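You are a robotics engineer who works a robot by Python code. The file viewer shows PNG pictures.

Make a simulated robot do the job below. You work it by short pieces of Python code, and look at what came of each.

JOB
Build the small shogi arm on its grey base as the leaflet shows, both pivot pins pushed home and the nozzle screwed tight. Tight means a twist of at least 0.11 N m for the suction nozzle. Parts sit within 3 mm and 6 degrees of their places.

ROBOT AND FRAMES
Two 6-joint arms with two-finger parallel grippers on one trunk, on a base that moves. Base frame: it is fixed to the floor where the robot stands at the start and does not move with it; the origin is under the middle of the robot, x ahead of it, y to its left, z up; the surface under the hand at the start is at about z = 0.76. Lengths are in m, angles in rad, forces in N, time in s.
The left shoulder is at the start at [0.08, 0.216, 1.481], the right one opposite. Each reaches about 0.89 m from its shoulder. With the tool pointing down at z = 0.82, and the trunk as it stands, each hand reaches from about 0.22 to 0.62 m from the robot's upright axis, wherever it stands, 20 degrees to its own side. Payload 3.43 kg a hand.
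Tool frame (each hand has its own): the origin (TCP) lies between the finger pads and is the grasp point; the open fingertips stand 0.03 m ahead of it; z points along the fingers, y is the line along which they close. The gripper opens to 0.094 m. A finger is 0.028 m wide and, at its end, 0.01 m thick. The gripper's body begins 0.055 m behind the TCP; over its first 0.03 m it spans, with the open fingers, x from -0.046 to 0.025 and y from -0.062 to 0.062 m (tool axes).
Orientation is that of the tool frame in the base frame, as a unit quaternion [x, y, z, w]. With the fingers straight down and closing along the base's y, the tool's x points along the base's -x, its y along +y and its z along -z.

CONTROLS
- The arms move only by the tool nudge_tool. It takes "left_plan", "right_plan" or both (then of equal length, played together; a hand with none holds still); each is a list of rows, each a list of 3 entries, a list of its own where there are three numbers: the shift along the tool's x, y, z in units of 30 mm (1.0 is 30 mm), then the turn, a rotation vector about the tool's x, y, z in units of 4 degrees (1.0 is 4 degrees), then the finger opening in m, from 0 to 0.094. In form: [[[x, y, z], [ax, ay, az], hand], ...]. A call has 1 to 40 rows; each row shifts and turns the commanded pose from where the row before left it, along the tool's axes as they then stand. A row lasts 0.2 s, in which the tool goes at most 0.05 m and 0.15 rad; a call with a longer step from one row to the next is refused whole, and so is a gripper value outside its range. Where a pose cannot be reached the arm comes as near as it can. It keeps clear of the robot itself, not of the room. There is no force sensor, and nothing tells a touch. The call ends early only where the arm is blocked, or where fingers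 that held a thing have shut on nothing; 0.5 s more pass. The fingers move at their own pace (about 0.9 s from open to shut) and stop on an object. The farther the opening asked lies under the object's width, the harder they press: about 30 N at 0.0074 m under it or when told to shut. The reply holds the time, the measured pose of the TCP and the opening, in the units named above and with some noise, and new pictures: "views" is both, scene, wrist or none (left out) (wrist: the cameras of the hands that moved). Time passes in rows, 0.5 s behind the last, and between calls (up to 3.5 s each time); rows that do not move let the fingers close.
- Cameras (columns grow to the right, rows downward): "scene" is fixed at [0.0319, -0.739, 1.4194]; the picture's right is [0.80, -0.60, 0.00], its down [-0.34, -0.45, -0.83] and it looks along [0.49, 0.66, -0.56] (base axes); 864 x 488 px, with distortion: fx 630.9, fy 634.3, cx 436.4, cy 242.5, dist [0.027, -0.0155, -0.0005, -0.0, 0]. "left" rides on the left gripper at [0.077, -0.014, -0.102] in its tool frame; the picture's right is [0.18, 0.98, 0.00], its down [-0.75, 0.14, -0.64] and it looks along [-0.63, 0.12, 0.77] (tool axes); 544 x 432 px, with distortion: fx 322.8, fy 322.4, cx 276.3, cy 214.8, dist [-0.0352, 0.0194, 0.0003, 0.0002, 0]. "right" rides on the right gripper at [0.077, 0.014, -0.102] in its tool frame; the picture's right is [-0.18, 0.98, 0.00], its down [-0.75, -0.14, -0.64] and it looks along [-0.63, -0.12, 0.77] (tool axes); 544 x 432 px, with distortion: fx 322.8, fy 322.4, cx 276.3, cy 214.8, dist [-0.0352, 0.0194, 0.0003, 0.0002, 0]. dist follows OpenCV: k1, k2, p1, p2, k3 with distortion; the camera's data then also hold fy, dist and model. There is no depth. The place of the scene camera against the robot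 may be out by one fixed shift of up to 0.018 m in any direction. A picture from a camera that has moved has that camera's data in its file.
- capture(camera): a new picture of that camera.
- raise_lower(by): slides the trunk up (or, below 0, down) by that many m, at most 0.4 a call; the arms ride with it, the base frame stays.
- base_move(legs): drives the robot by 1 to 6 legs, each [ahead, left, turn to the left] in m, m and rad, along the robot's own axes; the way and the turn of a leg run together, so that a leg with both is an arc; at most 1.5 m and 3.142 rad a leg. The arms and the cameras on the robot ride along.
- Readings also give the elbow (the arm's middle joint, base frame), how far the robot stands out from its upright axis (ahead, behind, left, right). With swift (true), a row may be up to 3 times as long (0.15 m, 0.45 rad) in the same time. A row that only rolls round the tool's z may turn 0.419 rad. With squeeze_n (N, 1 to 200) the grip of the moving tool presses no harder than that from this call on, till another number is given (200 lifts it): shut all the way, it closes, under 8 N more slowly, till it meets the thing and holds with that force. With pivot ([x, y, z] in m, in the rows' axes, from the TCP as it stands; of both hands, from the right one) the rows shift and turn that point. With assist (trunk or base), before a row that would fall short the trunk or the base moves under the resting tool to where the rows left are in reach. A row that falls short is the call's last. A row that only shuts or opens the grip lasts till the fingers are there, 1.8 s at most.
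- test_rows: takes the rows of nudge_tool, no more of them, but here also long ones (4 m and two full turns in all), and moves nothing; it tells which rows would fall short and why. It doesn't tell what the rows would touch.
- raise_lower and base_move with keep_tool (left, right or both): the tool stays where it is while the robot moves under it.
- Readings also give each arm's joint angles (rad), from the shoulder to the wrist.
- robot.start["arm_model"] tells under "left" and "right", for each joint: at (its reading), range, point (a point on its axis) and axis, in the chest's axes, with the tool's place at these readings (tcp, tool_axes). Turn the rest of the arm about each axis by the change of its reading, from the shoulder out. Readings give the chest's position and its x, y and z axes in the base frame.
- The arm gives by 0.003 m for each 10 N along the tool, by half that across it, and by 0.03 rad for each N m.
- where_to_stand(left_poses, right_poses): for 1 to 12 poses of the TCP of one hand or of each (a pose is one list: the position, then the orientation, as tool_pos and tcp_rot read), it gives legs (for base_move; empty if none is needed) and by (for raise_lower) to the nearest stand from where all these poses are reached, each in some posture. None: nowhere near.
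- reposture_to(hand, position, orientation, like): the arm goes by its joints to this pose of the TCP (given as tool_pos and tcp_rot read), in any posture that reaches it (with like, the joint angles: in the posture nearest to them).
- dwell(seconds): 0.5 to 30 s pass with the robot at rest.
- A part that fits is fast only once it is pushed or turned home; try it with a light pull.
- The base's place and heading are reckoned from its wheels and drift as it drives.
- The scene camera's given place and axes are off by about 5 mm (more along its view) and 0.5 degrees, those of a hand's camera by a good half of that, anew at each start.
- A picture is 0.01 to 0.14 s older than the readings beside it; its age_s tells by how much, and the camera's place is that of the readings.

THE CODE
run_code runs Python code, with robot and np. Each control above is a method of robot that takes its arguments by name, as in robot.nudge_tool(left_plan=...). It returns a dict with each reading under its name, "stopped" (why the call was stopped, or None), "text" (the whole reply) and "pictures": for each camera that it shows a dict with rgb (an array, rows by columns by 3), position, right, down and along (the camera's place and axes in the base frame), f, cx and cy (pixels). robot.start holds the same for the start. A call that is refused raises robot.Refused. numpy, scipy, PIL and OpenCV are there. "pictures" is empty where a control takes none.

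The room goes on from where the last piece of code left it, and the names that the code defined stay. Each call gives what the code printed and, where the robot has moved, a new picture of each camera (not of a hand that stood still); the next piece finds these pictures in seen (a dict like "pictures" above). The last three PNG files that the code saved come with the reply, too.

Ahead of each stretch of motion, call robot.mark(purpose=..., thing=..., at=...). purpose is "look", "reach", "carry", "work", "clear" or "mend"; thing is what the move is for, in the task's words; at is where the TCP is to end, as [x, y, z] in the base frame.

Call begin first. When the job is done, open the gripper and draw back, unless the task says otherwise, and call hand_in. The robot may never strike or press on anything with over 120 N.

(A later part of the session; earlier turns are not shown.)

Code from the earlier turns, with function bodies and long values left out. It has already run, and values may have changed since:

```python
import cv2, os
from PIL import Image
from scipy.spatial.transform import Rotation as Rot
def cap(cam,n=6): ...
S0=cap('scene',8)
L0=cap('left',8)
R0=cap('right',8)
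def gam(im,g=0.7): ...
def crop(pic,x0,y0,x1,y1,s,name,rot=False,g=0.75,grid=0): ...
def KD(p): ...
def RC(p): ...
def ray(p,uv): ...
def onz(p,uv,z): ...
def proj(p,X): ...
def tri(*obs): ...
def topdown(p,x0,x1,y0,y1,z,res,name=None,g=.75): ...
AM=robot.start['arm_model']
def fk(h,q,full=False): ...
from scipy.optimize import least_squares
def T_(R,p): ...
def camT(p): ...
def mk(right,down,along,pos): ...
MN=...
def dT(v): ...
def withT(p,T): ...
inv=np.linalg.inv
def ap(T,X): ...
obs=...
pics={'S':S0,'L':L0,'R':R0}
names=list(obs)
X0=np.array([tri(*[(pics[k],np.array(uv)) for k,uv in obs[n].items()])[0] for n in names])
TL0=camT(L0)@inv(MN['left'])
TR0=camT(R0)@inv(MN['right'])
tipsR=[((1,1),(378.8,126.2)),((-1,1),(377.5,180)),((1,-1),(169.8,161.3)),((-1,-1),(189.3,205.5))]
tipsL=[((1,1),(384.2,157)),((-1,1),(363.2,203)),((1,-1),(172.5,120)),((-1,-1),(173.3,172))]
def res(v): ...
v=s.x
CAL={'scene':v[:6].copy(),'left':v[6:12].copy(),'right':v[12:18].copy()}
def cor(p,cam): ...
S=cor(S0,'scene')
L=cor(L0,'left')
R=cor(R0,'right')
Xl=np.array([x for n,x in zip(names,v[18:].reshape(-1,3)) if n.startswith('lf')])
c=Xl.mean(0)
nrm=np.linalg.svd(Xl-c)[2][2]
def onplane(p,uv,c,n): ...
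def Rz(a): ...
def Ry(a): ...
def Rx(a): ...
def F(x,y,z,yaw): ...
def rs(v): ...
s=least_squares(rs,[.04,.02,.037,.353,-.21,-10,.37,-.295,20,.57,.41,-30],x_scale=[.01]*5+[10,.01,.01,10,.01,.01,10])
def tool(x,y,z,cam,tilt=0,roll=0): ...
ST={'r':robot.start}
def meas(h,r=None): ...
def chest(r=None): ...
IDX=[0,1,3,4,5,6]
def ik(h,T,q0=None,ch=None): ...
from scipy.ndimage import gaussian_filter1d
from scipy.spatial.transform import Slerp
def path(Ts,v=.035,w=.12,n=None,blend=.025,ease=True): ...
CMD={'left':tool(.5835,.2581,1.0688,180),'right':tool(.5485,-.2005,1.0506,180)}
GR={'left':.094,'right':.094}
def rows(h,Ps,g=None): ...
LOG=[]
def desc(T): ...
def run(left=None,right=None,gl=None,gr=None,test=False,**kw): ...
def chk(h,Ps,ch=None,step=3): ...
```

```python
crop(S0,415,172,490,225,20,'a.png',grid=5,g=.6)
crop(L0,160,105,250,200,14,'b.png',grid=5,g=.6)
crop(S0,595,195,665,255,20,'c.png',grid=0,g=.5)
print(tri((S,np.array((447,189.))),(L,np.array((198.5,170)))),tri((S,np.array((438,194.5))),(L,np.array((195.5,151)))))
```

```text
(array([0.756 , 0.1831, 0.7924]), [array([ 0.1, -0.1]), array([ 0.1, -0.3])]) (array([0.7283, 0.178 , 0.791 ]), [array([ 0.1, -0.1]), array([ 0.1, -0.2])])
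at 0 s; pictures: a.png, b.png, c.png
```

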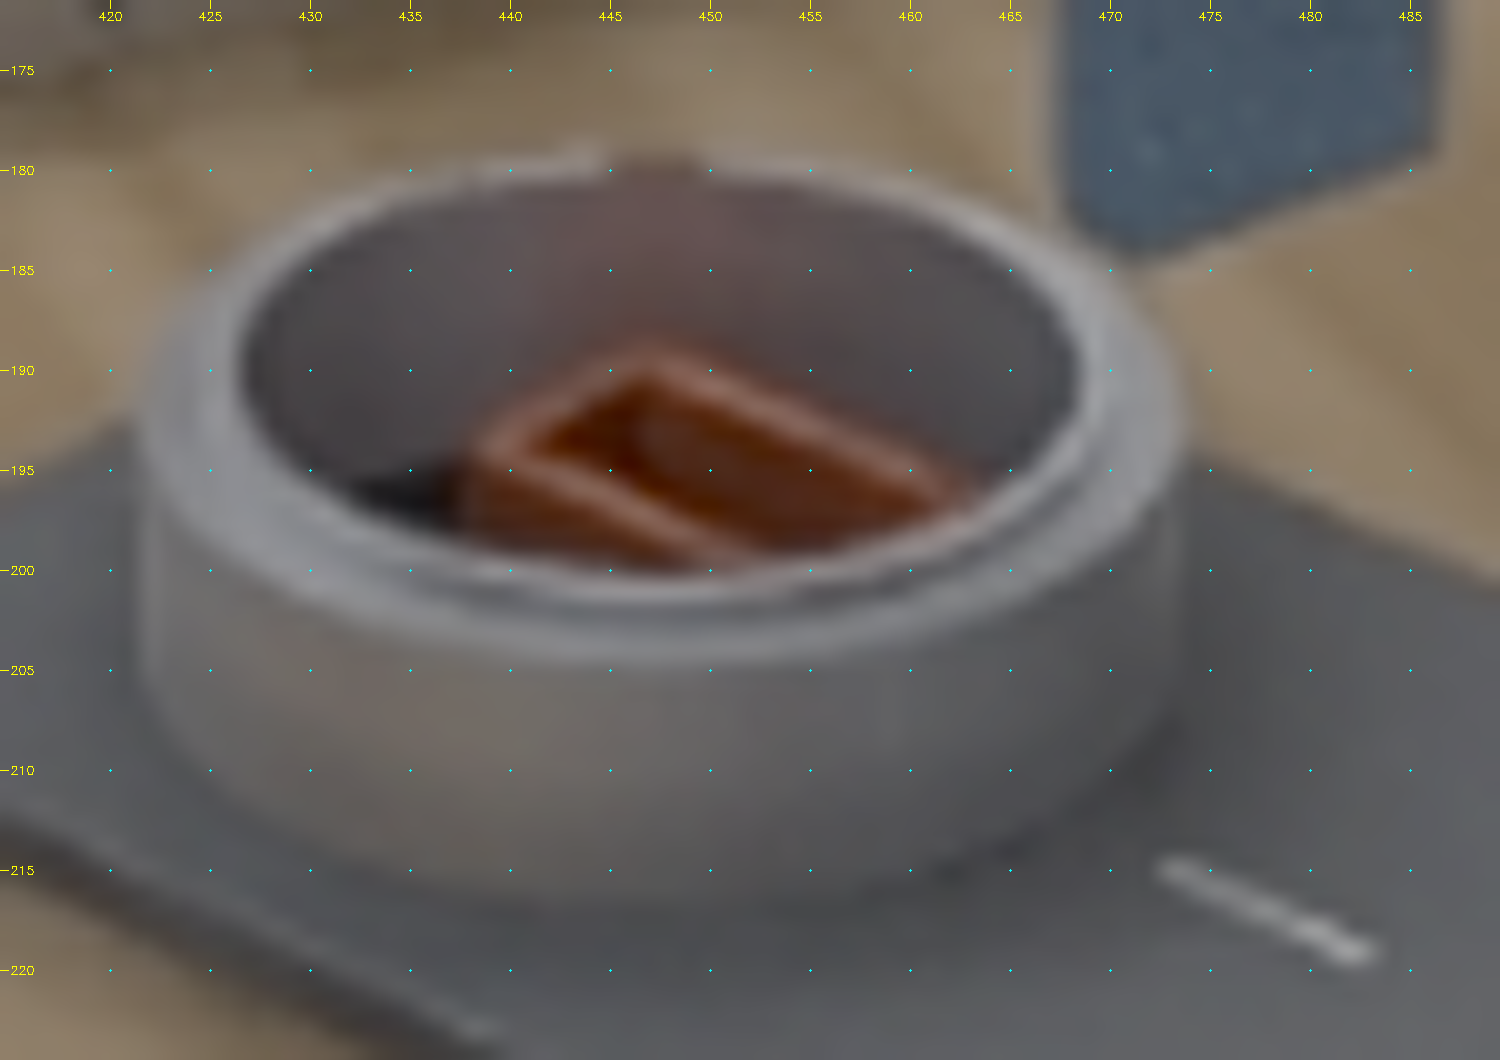

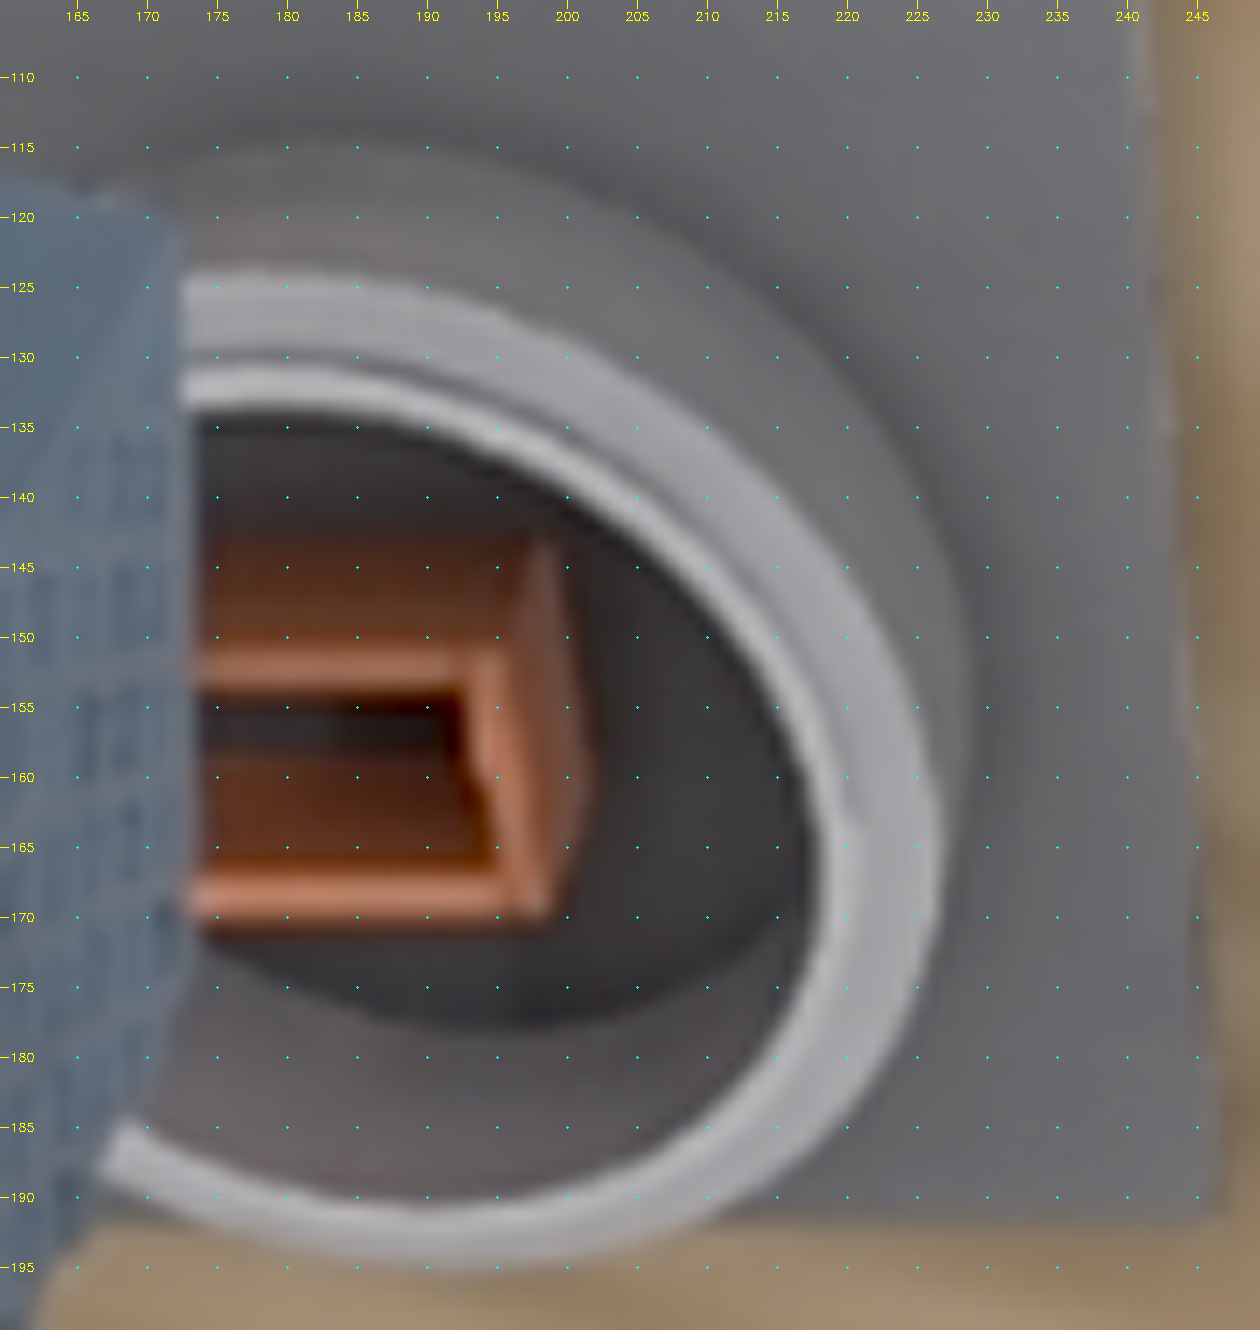

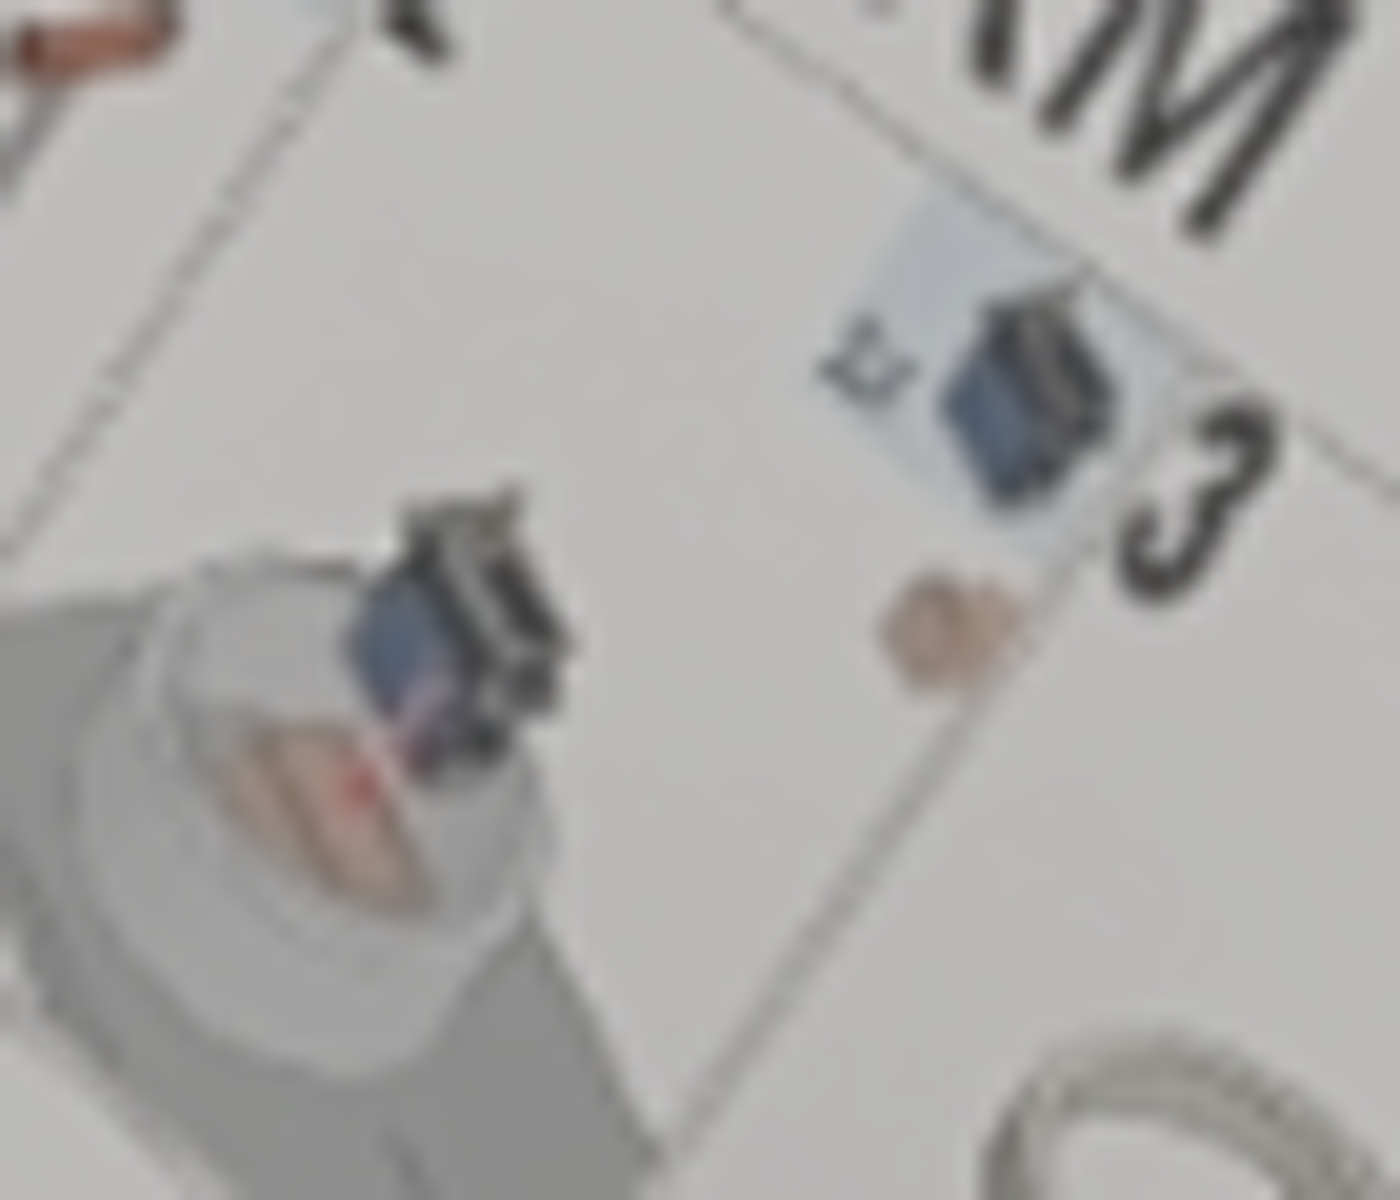

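```python
V={}
def snap(name,cam,n=4):
    p=cap(cam,n);p['cam']=cam;p['st']=ST['r'];p['cmd']={h:CMD[h].copy() for h in CMD};V[name]=p;return p
for n,p,c in [('S0',S0,'scene'),('L0',L0,'left'),('R0',R0,'right')]:
    p['cam']=c;p['st']=robot.start;p['cmd']={h:CMD[h].copy() for h in CMD};V[n]=p
def go(h,*Ts,g=None,v=.035,w=.12,blend=.025,ease=True,test=False,**kw):
    Ps=path([CMD[h]]+list(Ts),v=v,w=w,blend=blend,ease=ease)
    if test: chk(h,Ps)
    return run(**{h:Ps,'g'+h[0]:g},test=test,**kw)
robot.mark(purpose='reach',thing='upright servo',at=[.355,-.207,.815])
go('right',tool(.385,-.206,.955,174.5),g=.06)
p=snap('R1','right');snap('S1','scene')
print(desc(camT(p)@inv(MN['right'])))
crop(p,0,0,544,300,3,'a.png',grid=20)
```

```text
right rows 8 [ 0.3861 -0.2052  0.9562] az 174.38 zdir [ 0.0001  0.002  -1.    ] err mm [1.1 0.8 1.2] rot [ 0.11 -0.01 -0.12] w 0.0602 q [-0.03, -0.131, 0.0, 1.957, 0.005, -1.824, 0.129]
t 2.1 chest [0.0002, -0.0004, 1.4806] stopped None
[ 0.3844 -0.2072  0.9548] az 174.42 zdir [-0.0016  0.0053 -1.    ]
at 2 s; pictures: scene, right, a.png
```

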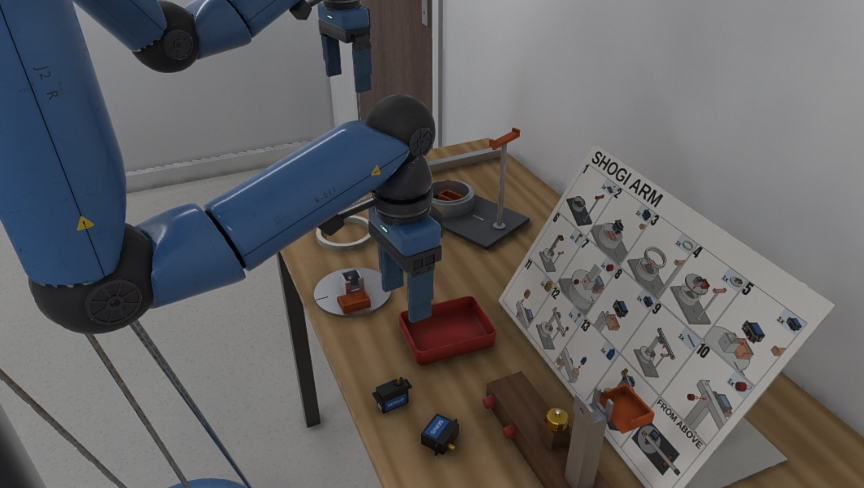

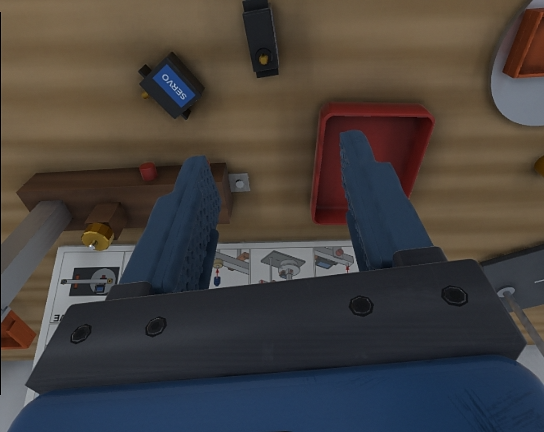

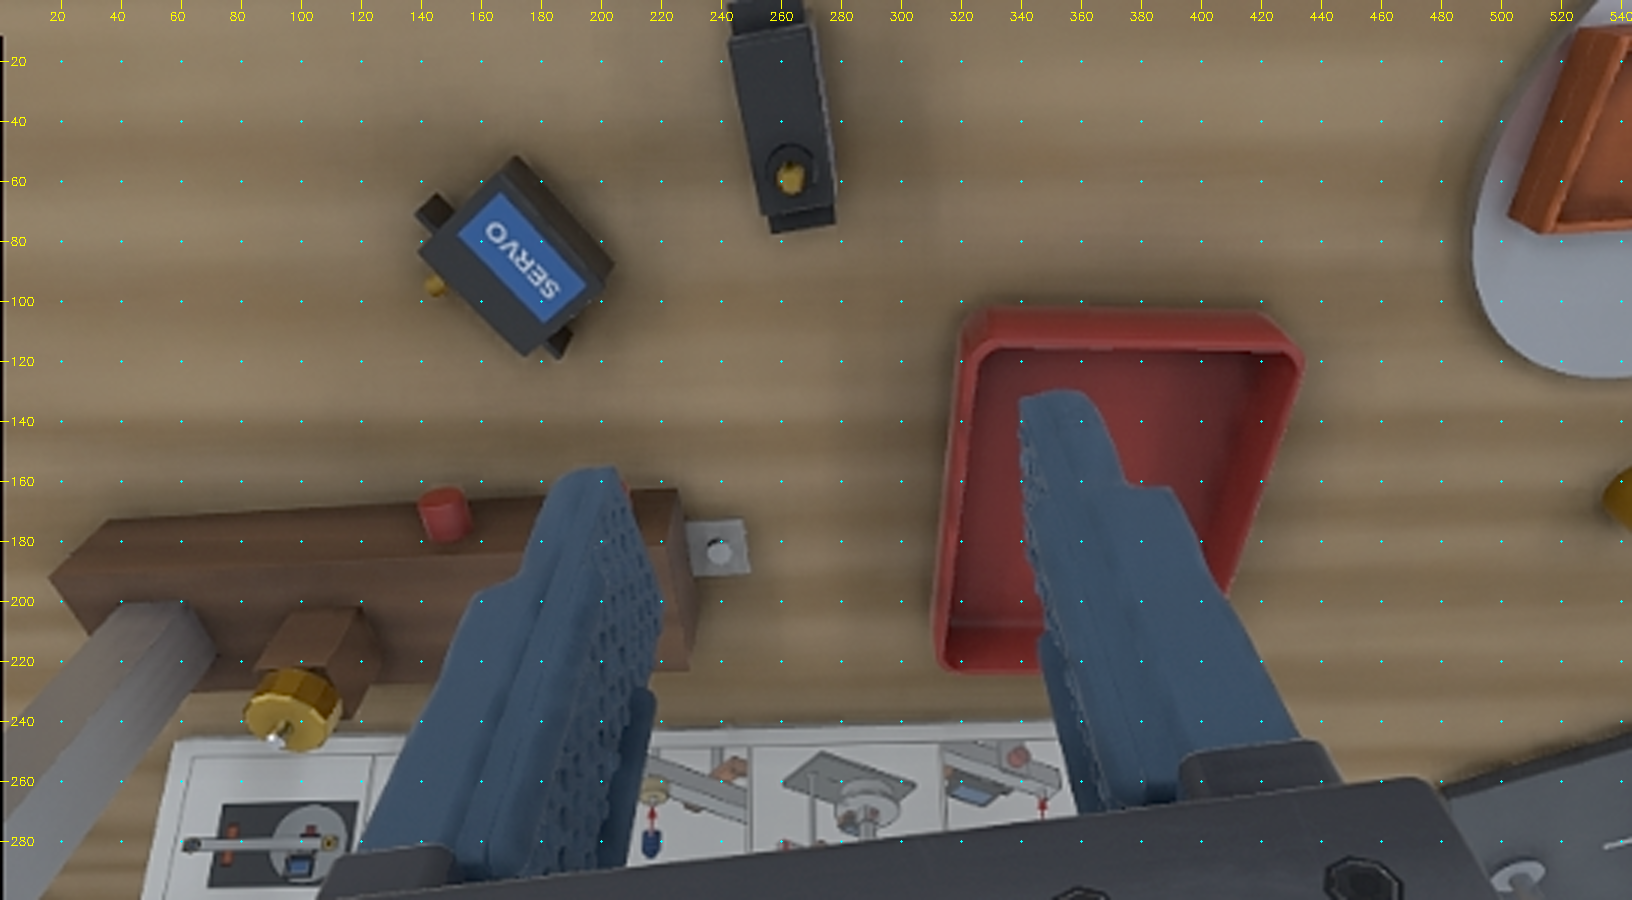

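```python
def fkT(h,r): 
    p,R=fk(h,r[h+'_joint angles']);return chest(r)@T_(R,p)
print('fk',desc(fkT('right',ST['r'])));print('seen',desc(camT(seen['right'])@inv(MN['right'])))
for c in ['right','left']:
    p=cap(c,1);print(c,desc(camT(p)@inv(MN[c])),'| meas',desc(meas(c)),'| fk',desc(fkT(c,ST['r'])))
print(desc(TL0),desc(TR0));print(ST['r']['text'])
print(seen['scene']['position'],seen['scene']['along'])
```

```text
fk [ 0.3861 -0.2059  0.956 ] az 174.40 zdir [ 0.002   0.0048 -1.    ]
seen [ 0.3844 -0.2072  0.9548] az 174.42 zdir [-0.0016  0.0053 -1.    ]
right [ 0.3844 -0.2072  0.9548] az 174.42 zdir [-0.0016  0.0053 -1.    ] | meas [ 0.3861 -0.2052  0.9562] az 174.38 zdir [ 0.0001  0.002  -1.    ] | fk [ 0.3861 -0.2059  0.956 ] az 174.40 zdir [ 0.002   0.0048 -1.    ]
left [0.5836 0.2586 1.0685] az -179.95 zdir [-0.0008 -0.0003 -1.    ] | meas [0.5843 0.2581 1.0679] az 180.00 zdir [ 0.  0. -1.] | fk [0.5835 0.2577 1.0688] az -179.99 zdir [-0.0001  0.0001 -1.    ]
[0.5834 0.2586 1.0689] az -179.95 zdir [-0.0006 -0.0003 -1.    ] [ 0.5483 -0.1998  1.0503] az -179.95 zdir [ 0.0008  0.0004 -1.    ]
t: 2.1
left_tool_pos: [0.5843, 0.2581, 1.0679]
left_tcp_rot: [0.0, 1.0, 0.0, 0.0]
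left_width: 0.0939
left_joint angles: [0.084, 0.482, 0.0, 1.513, 0.0, -1.995, -0.084]
left_elbow: [0.2831, 0.2327, 1.1785]
right_tool_pos: [0.3861, -0.2052, 0.9562]
right_tcp_rot: [0.049, 0.999, 0.001, 0.0]
right_width: 0.0602
right_joint angles: [-0.03, -0.131, 0.0, 1.957, 0.005, -1.824, 0.129]
right_elbow: [0.0747, -0.2151, 1.1183]
right joints allow a turn about the tool's z of: [2.793, -3.142]
trunk travel left (down, up): [-0.812, 0.028]
robot x, y, heading: [0.0006, -0.0031, 0.0]
stands out: [0.63, 0.332, 0.32, 0.304]
chest position: [0.0002, -0.0004, 1.4806]
chest axes: [[1.0, 0.0, -0.0002], [0.0, 1.0, 0.0], [0.0002, 0.0, 1.0]]
[ 0.0319 -0.739   1.4194] [ 0.493   0.6637 -0.5625]
at 2 s; pictures: none, as the robot has not moved
```

```python
src=r'''
from scipy.ndimage import map_coordinates
def box(T,x0,x1,y0,y1,z0,z1,use=True): return dict(k='b',T=T,lo=np.array([x0,y0,z0])*1e-3,hi=np.array([x1,y1,z1])*1e-3,use=use)
def cyl(T,r,z0,z1,ri=0,c=(0,0),use=True): return dict(k='c',T=T@T_(np.eye(3),[c[0]*1e-3,c[1]*1e-3,0]),r=r*1e-3,ri=ri*1e-3,z0=z0*1e-3,z1=z1*1e-3,use=use)
def ycyl(T,r,y0,y1,x,z,ri=0,use=True): return cyl(T@T_(Rx(-90),[x*1e-3,0,z*1e-3]),r,y0,y1,ri,use=use)
def inside(pr,X,m=0):
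    Y=(X-pr['T'][:3,3])@pr['T'][:3,:3]
    if pr['k']=='b': return np.all((Y>pr['lo']-m)&(Y<pr['hi']+m),-1)
    r=np.hypot(Y[...,0],Y[...,1]);return (r<pr['r']+m)&((r>pr['ri']-m)|(pr['ri']==0))&(Y[...,2]>pr['z0']-m)&(Y[...,2]<pr['z1']+m)
def ppos(pr,U):
    if pr['k']=='b': return ap(pr['T'],pr['lo']+U*(pr['hi']-pr['lo']))
    r=pr['ri']+U[:,1]*(pr['r']-pr['ri']);return ap(pr['T'],np.c_[r*np.cos(U[:,0]),r*np.sin(U[:,0]),pr['z0']+U[:,2]*(pr['z1']-pr['z0'])])
def psamp(pr,cpos,ds):
    U=[];D=[]
    if pr['k']=='b':
        for a in range(3):
            Ln=pr['hi'][a]-pr['lo'][a];n=int(Ln/ds)
            if n<2: continue
            t=(np.arange(1,n))/n
            for s1 in (0,1):
                for s2 in (0,1):
                    u=np.zeros((len(t),3));u[:,a]=t;u[:,(a+1)%3]=s1;u[:,(a+2)%3]=s2;d=np.zeros_like(u);d[:,a]=1e-3;U.append(u);D.append(d)
    else:
        c=(cpos-pr['T'][:3,3])@pr['T'][:3,:3]
        for rr in ([0,1] if pr['ri']>0 else [1]):
            n=max(10,int(2*np.pi*(pr['r'] if rr else pr['ri'])/ds))
            for zz in (0,1):
                u=np.c_[np.arange(n)*2*np.pi/n,np.full(n,rr),np.full(n,zz)];U.append(u);D.append(np.tile([1e-3,0,0],(n,1)))
        n=int((pr['z1']-pr['z0'])/ds);rc=np.hypot(c[0],c[1])
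        if n>=2 and rc>pr['r']:
            for s in (-1,1):
                a=np.arctan2(c[1],c[0])+s*np.arccos(pr['r']/rc);t=np.arange(1,n)/n
                U.append(np.c_[np.full(n-1,a),np.ones(n-1),t]);D.append(np.tile([0,0,1e-3],(n-1,1)))
    if not U: return np.zeros((0,3)),np.zeros((0,3))
    return np.vstack(U),np.vstack(D)
def gripprims(T,w,m=1.2):
    w=w*500;o=[box(T,-46,25+m,-63,63,-85,-55+m,False)]
    for s in (1,-1):
        for (hx,th,z0,z1) in [(14,11.5,0,30),(15,19,-55,4),(17,24,-55,-40)]:
            a,b=sorted([s*(w-m*.6),s*(w+th+m)]);o.append(box(T,-hx-m,hx+m,a,b,z0,z1+m,False))
    return o
def fproj(p,T,X):
    Y=(X-T[:3,3])@T[:3,:3];x=Y[...,0]/Y[...,2];y=Y[...,1]/Y[...,2];k1,k2,p1,p2,k3=p['dist'];r2=x*x+y*y;f=1+k1*r2+k2*r2*r2
    return np.stack([p['f']*(x*f+2*p1*x*y+p2*(r2+2*x*x))+p['cx'],p['fy']*(y*f+p1*(r2+2*y*y)+2*p2*x*y)+p['cy']],-1)
def d6(a): return T_(Rot.from_rotvec(np.radians(a[3:6])).as_matrix(),np.array(a[:3])*1e-3)
def toolV(P,n):
    p=V[n];T=camT(p)@inv(MN[p['cam']])
    if 'v'+n in P: T=T@T_(np.eye(3),[0,0,-.2])@d6(P['v'+n])@T_(np.eye(3),[0,0,.2])
    if 'odo' in p: T=d6(P[p['odo']])@T
    return T
def camV(P,n):
    p=V[n];c=p['cam']
    if c=='scene':
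        T=camT(p)@d6(P[c])
        if 'v'+n in P: T=T@d6(P['v'+n])
        return d6(P[p['odo']])@T if 'odo' in p else T
    return toolV(P,n)@MN[c]@d6(P[c])
def C(n): return withT(V[n],camV(PAR,n))
TS=np.r_[np.arange(.0006,.05,.0005),np.arange(.05,.35,.0025)]
def visible(P,n,objs,px=2.5,occ=()):
    p=V[n];T=camV(P,n);c=T[:3,3];prs=[pr for o in objs for pr in o(P,n)];allp=prs+[pr for o in occ for pr in o(P,n)]
    if p['cam']!='scene': allp=allp+gripprims(toolV(P,n),p['st'][p['cam']+'_width'])
    out=[];H,W=p['rgb'].shape[:2]
    for i,pr in enumerate(prs):
        if not pr['use']: continue
        ds=px*np.linalg.norm(ppos(pr,np.array([[.5,.5,.5]]))[0]-c)/p['f'];U,D=psamp(pr,c,ds)
        if not len(U): continue
        X=ppos(pr,U);uv=fproj(p,T,X);ok=(uv[:,0]>5)&(uv[:,0]<W-5)&(uv[:,1]>4)&(uv[:,1]<H-5)&((X-c)@T[:3,2]>.02)
        if callable(pr['use']): ok&=pr['use'](U)
        if 'mask' in p: ok&=p['mask'][np.clip(uv[:,1],0,H-1).astype(int),np.clip(uv[:,0],0,W-1).astype(int)]==0
        U,D,X,uv=U[ok],D[ok],X[ok],uv[ok]
        if not len(U): continue
        d=c-X;dist=np.linalg.norm(d,axis=1);d/=dist[:,None];Q=X[:,None]+d[:,None]*np.minimum(TS[None,:,None],dist[:,None,None]);ok=np.ones(len(X),bool)
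        for q in allp:
            j=np.where(ok)[0];ok[j]&=~inside(q,Q[j],-2e-5).any(1)
        U,D,uv=U[ok],D[ok],uv[ok]
        if not len(U): continue
        t=fproj(p,T,ppos(pr,U+D))-uv;t/=np.linalg.norm(t,axis=1)[:,None]+1e-12
        out.append((i,U,uv,np.c_[-t[:,1],t[:,0]]))
    return out
def findedge(p,uv,nr,rad,thr):
    if 'g' not in p: p['g']=cv2.GaussianBlur((255*(p['rgb']/255.)**.8).astype(np.float32),(0,0),.6)
    s=np.arange(-rad-.5,rad+.51,.25);t=np.c_[nr[:,1],-nr[:,0]];I=0
    for o in (-1,0,1):
        Q=uv[:,None]+nr[:,None]*s[None,:,None]+o*t[:,None]
        I=I+cv2.remap(p['g'],Q[...,0].astype(np.float32),Q[...,1].astype(np.float32),cv2.INTER_CUBIC)/3
    G=np.linalg.norm(I[:,4:]-I[:,:-4],axis=2);s=s[2:-2]
    pk=np.zeros_like(G,bool);pk[:,1:-1]=(G[:,1:-1]>=G[:,2:])&(G[:,1:-1]>G[:,:-2])
    sc=np.where(pk&(G>thr),np.sqrt(G)*np.exp(-.5*(s/(rad*.8))**2),0);j=np.clip(sc.argmax(1),1,len(s)-2);a=np.arange(len(j));ok=sc.max(1)>0
    g0,g1,g2=G[a,j-1],G[a,j],G[a,j+1];off=s[j]+.25*np.clip(.5*(g0-g2)/(g0-2*g1+g2-1e-9),-1,1)
    return off,ok,np.minimum(1,np.sqrt(g1/20))
def fit(free,views,rads=(4,2.5,1.5,1.5),thr=5,extra=None,occ=(),sig=.7,verbose=True,means=None):
    """free: {name: sigma(s)} priors about the present values (0 = fixed); views: {view:[objs]}"""
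    idx=[(k,j,sg) for k,s in free.items() for j,sg in enumerate(np.broadcast_to(s,len(PAR[k]))) if sg>0]
    x=np.array([PAR[k][j] for k,j,_ in idx],float);sg=np.array([s for *_,s in idx]);m=np.array([(0 if k[0]=='v' and k[1:] in V else (means[k][j] if means and k in means else PAR[k][j])) for k,j,_ in idx],float)
    def mkP(x):
        P={k:(np.array(v,float) if k in free else v) for k,v in PAR.items()}
        for (k,j,_),a in zip(idx,x): P[k][j]=a
        return P
    for rad in rads:
        P=mkP(x);cs={}
        for n,objs in views.items():
            cs[n]=[]
            for i,U,uv,nr in visible(P,n,objs,occ=occ):
                off,ok,w=findedge(V[n],uv,nr,rad,thr)
                if ok.any(): cs[n].append((i,U[ok],(uv+nr*off[:,None])[ok],nr[ok],w[ok]))
        def f(x,parts=False):
            P=mkP(x);r={}
            for n,objs in views.items():
                if not cs[n]: continue
                T=camV(P,n);prs=[pr for o in objs for pr in o(P,n)]
                r[n]=np.concatenate([((fproj(V[n],T,ppos(prs[i],U))-e)*nr).sum(1)*w/sig for i,U,e,nr,w in cs[n]])
            if parts: return r
            e=np.concatenate(list(r.values())+[np.zeros(0)]);e=np.sign(e)*np.sqrt(np.log1p(e*e))
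            return np.concatenate([e,(x-m)/sg]+([np.ravel(extra(P))] if extra else []))
        s=least_squares(lambda d:f(x+d),np.zeros(len(x)),max_nfev=12,x_scale=np.minimum(sg,1),diff_step=None);x=x+s.x
    PAR.update(mkP(x));sd=np.sqrt(np.diag(inv(s.jac.T@s.jac)))
    if verbose:
        print({n:(len(r),round(float(np.median(abs(r)))*sig,2)) for n,r in f(x,True).items()})
        for k in free: print(' ',k,np.round(PAR[k],2),'+-',np.round([d for (kk,j,_),d in zip(idx,sd) if kk==k],2))
def show(n,objs,name=None,s=None,pad=14,occ=(),g=.65,bb=None,size=1000,dots=True):
    p=V[n];vs=visible(PAR,n,objs,occ=occ,px=2);uv=np.vstack([a[2] for a in vs]+[np.zeros((0,2))]);H,W=p['rgb'].shape[:2]
    x0,y0,x1,y1=bb or (max(0,int(uv[:,0].min())-pad),max(0,int(uv[:,1].min())-pad),min(W,int(uv[:,0].max())+pad),min(H,int(uv[:,1].max())+pad))
    s=s or max(1,int(size/max(x1-x0,y1-y0)));c=np.ascontiguousarray(cv2.resize(gam(p['rgb'][y0:y1,x0:x1],g),None,fx=s,fy=s,interpolation=cv2.INTER_CUBIC))
    if dots:
        for u in uv: cv2.circle(c,(int((u[0]-x0+.5)*s),int((u[1]-y0+.5)*s)),1,(0,255,0),-1)
    gr=10 if s>=4 else 20
    for x in range((x0//gr+1)*gr,x1,gr):
        X=int((x-x0+.5)*s);cv2.line(c,(X,0),(X,8),(255,255,0),1);cv2.putText(c,str(x),(X-12,20),0,.4,(255,255,0),1)
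    for y in range((y0//gr+1)*gr,y1,gr):
        Y=int((y-y0+.5)*s);cv2.line(c,(0,Y),(8,Y),(255,255,0),1);cv2.putText(c,str(y),(10,Y+4),0,.4,(255,255,0),1)
    cv2.putText(c,n,(c.shape[1]-60,c.shape[0]-8),0,.6,(255,255,0),1)
    if name: Image.fromarray(c).save(name)
    return c
def side(ims,name):
    H=max(i.shape[0] for i in ims);Image.fromarray(np.hstack([np.pad(i,((0,H-i.shape[0]),(0,4),(0,0))) for i in ims])).save(name)
def pose(a):
    T=F(a[0]*1e-3,a[1]*1e-3,a[2]*1e-3,a[3])
    return T@T_(Rx(a[4])@Ry(a[5]),[0,0,0]) if len(a)>4 else T
def servo_pr(T,P):
    l,w,h,el,ew,e0,e1,sx,sh=P['svd']
    return [box(T,-l/2,l/2,-w/2,w/2,0,h),box(T,l/2,el/2,-ew/2,ew/2,e0,e1),box(T,-el/2,-l/2,-ew/2,ew/2,e0,e1),cyl(T,6,h,h+2,c=(sx,0),use=False),cyl(T,3,h+2,h+sh,c=(sx,0))]
def LY(P): return T_(np.array([[-1,0,0],[0,0,-1],[0,-1,0.]]),[0,P['svd'][2]/2e3,P['svd'][1]/2e3])
def sv1(P,n): return servo_pr(pose(P['sv1']),P)
def sv2(P,n): return servo_pr(pose(P['sv2'])@LY(P),P)
def sv3(P,n): return servo_pr(pose(P['sv3'])@LY(P),P)
'''
exec(src)
PAR={c:np.r_[CAL[c][:3]*1e3,np.degrees(CAL[c][3:])] for c in CAL}
PAR.update(svd=np.array([40,20,37,54,18,27,29.5,10,9.]),sv1=np.array([354.8,-207.3,759,-6.7]),sv3=np.array([370.9,-294.4,759,21.3]),sv2=np.array([572.5,415.9,759,-29.9]))
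fit({'sv1':[5,5,3,5],'sv3':[5,5,3,5],'svd':1},{'R1':[sv1,sv3],'S1':[sv1,sv3]})
show('R1',[sv1,sv3],'a.png',size=1300);show('S1',[sv1,sv3],'b.png')
```

```text
{'R1': (266, 0.18), 'S1': (186, 0.23)}
  sv1 [ 354.05 -208.79  760.4    -7.56] +- [0.11 0.07 0.28 0.28]
  sv3 [ 370.78 -294.85  759.64   21.2 ] +- [0.09 0.1  0.22 0.25]
  svd [39.57 19.29 34.84 53.55 18.   26.43 27.49  9.98  9.76] +- [0.14 0.14 0.18 0.26 0.41 0.38 0.31 0.2  0.35]
at 2 s; pictures: a.png, b.png
```

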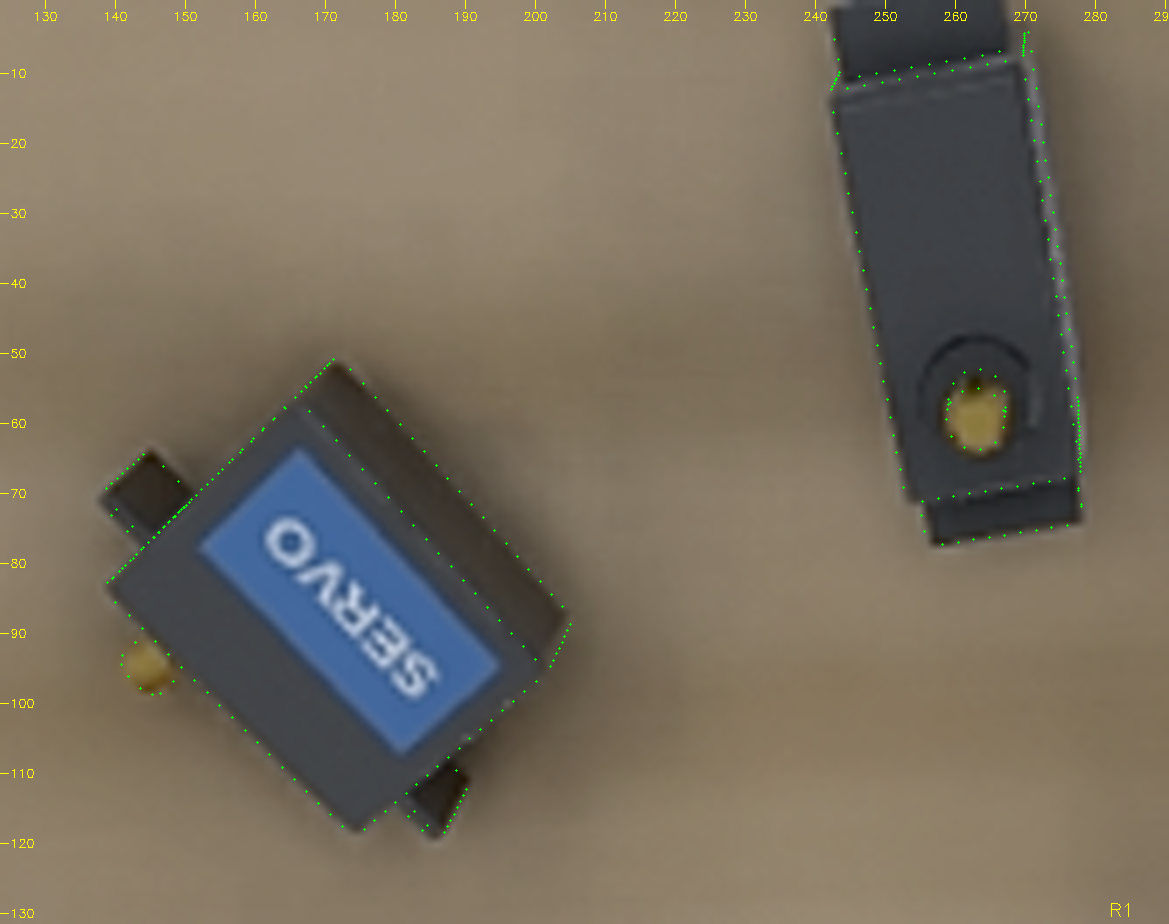

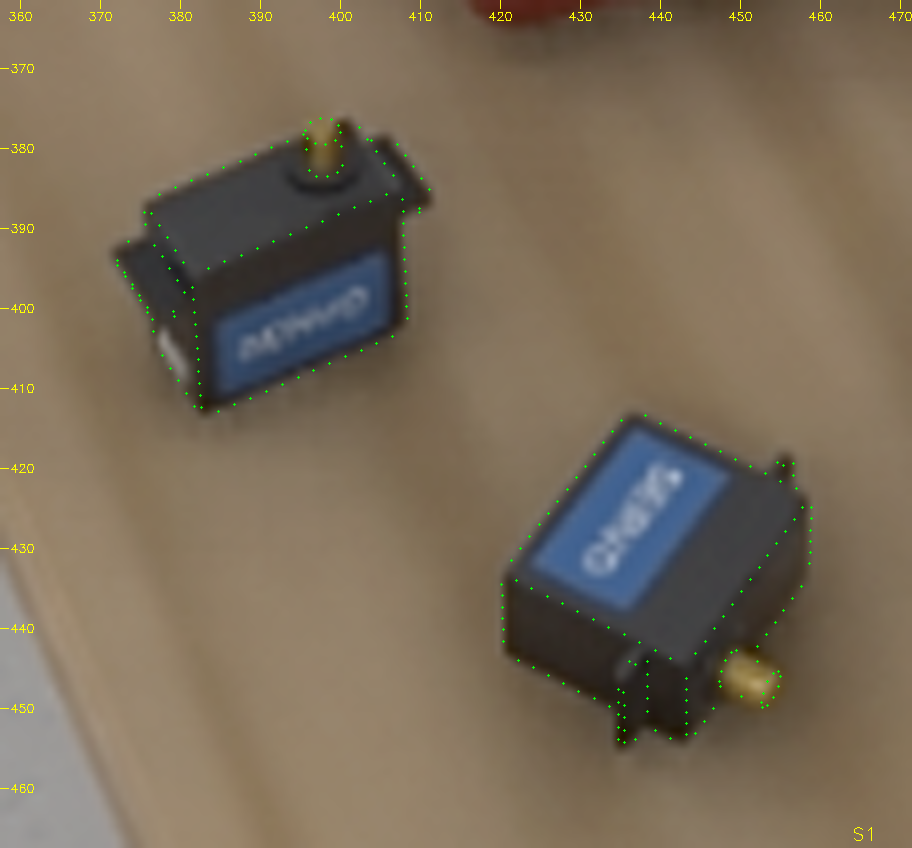

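```python
go('right',tool(.356,-.2086,.88,172.4),tool(.3541,-.2088,.845,172.4),g=.04)
p=snap('R2','right');snap('S2','scene');print(desc(toolV(PAR,'R2')))
fit({'sv1':[5,5,3,5],'sv3':[5,5,3,5],'svd':1},{'R1':[sv1,sv3],'R2':[sv1,sv3],'S1':[sv1,sv3]})
show('R2',[sv1,sv3],'a.png',size=1500)
```

```text
right rows 6 [ 0.3538 -0.2085  0.8454] az 172.43 zdir [ 0.  0. -1.] err mm [-0.3  0.3  0.4] rot [0.   0.   0.03] w 0.04 q [-0.026, -0.206, 0.0, 1.677, 0.0, -1.471, 0.159]
t 3.8 chest [0.0002, -0.0004, 1.4806] stopped None
[ 0.3531 -0.2081  0.8441] az 172.38 zdir [-0.0017  0.0016 -1.    ]
{'R1': (230, 0.28), 'R2': (319, 0.32), 'S1': (177, 0.19)}
  sv1 [ 354.78 -207.43  759.03   -7.4 ] +- [0.09 0.04 0.23 0.12]
  sv3 [ 371.05 -294.6   759.24   20.26] +- [0.08 0.1  0.2  0.2 ]
  svd [39.62 19.33 34.6  53.42 17.92 25.75 26.7  10.31 10.95] +- [0.11 0.08 0.17 0.15 0.24 0.25 0.23 0.15 0.28]
at 4 s; pictures: scene, right, a.png
```

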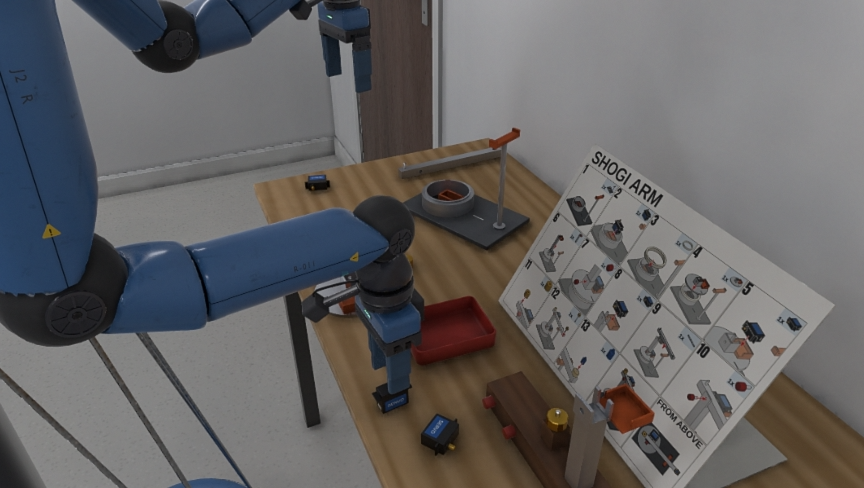

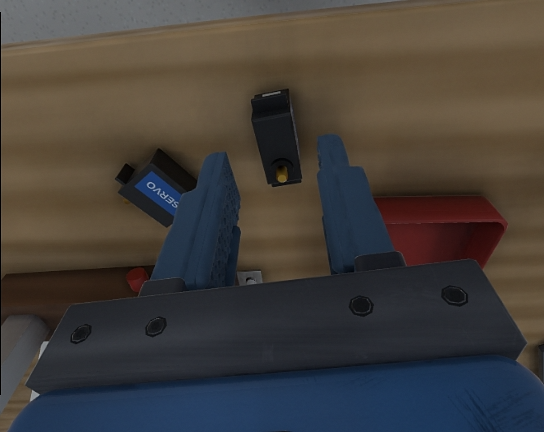

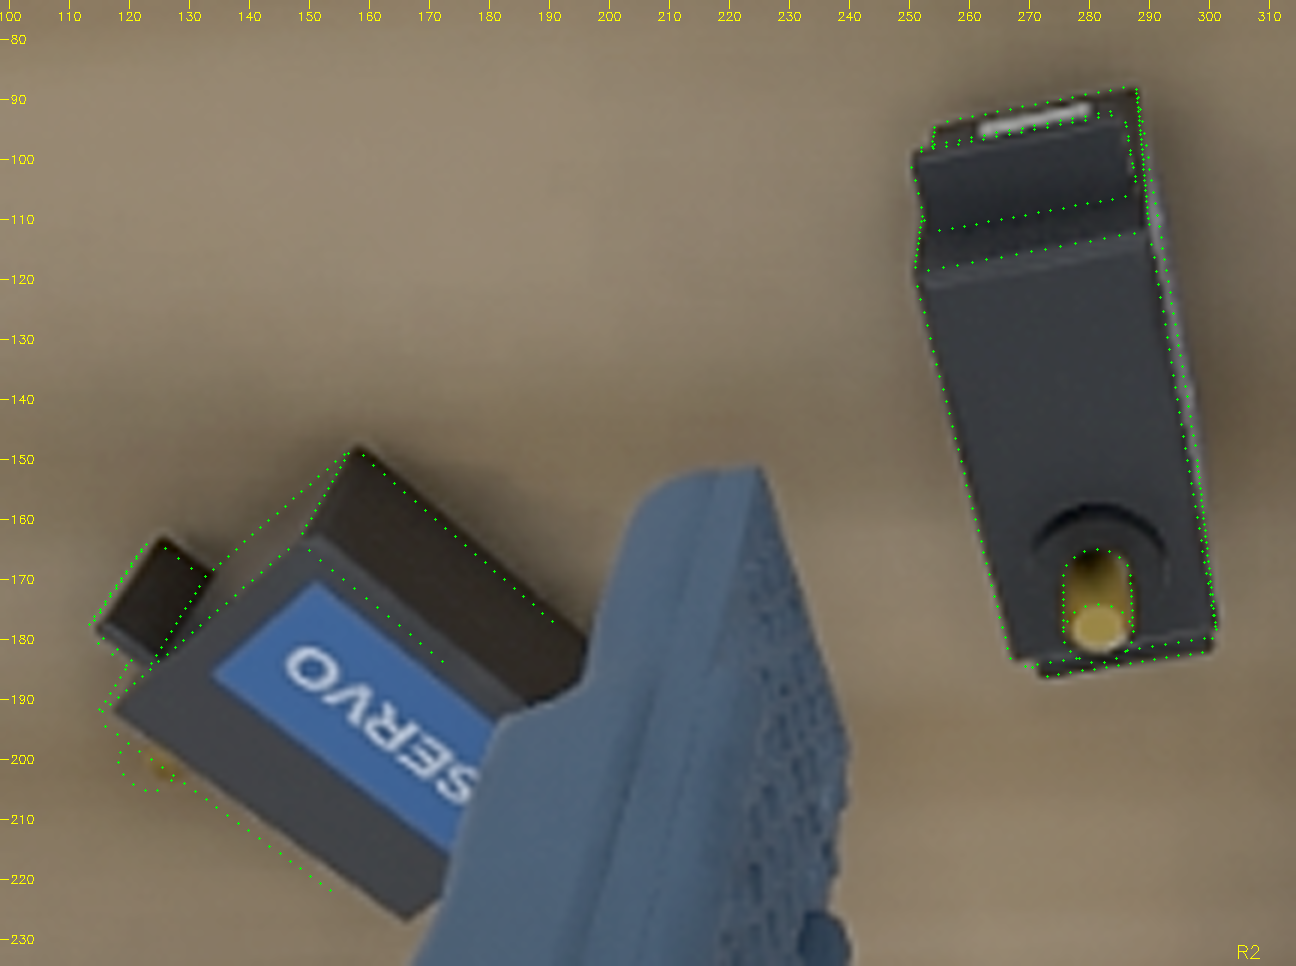

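```python
def fing(P,n):
    p=V[n];h=p['cam'];T=toolV(P,n);w=p['st'][h+'_width']*500;hx,zt,dw=P['fd'];o=[]
    for s in (1,-1):
        a,b=sorted([s*(w+dw),s*(w+10)]);e=0 if s>0 else 1
        o.append(box(T,-hx,hx,a,b,10,zt,use=lambda U,e=e:(U[:,1]==e)&((U[:,2]==1)|(U[:,0]==0))))
    return o
PAR['fd']=np.array([14,30,0.])
_vis=visible
def fingobs(n,P,rad=3):
    p=V[n];T=camV(P,n);out=[]
    for i,pr in enumerate(fing(P,n)):
        U,D=psamp(pr,T[:3,3],.0015);k=pr['use'](U);U,D=U[k],D[k];uv=fproj(p,T,ppos(pr,U));t=fproj(p,T,ppos(pr,U+D))-uv;t/=np.linalg.norm(t,axis=1)[:,None];nr=np.c_[-t[:,1],t[:,0]]
        out.append((i,U,uv,nr))
    return out
ims=[]
for n in ['R0','R1','R2']:
    c=show(n,[sv1] if n!='R0' else [],bb=(150,110,410,250),s=6,dots=False)
    for i,U,uv,nr in fingobs(n,PAR):
        for u in uv: cv2.circle(c,(int((u[0]-150+.5)*6),int((u[1]-110+.5)*6)),1,(0,255,0),-1)
    Image.fromarray(c).save(n+'.png')
```

```text
at 4 s; pictures: R0.png, R1.png, R2.png
```

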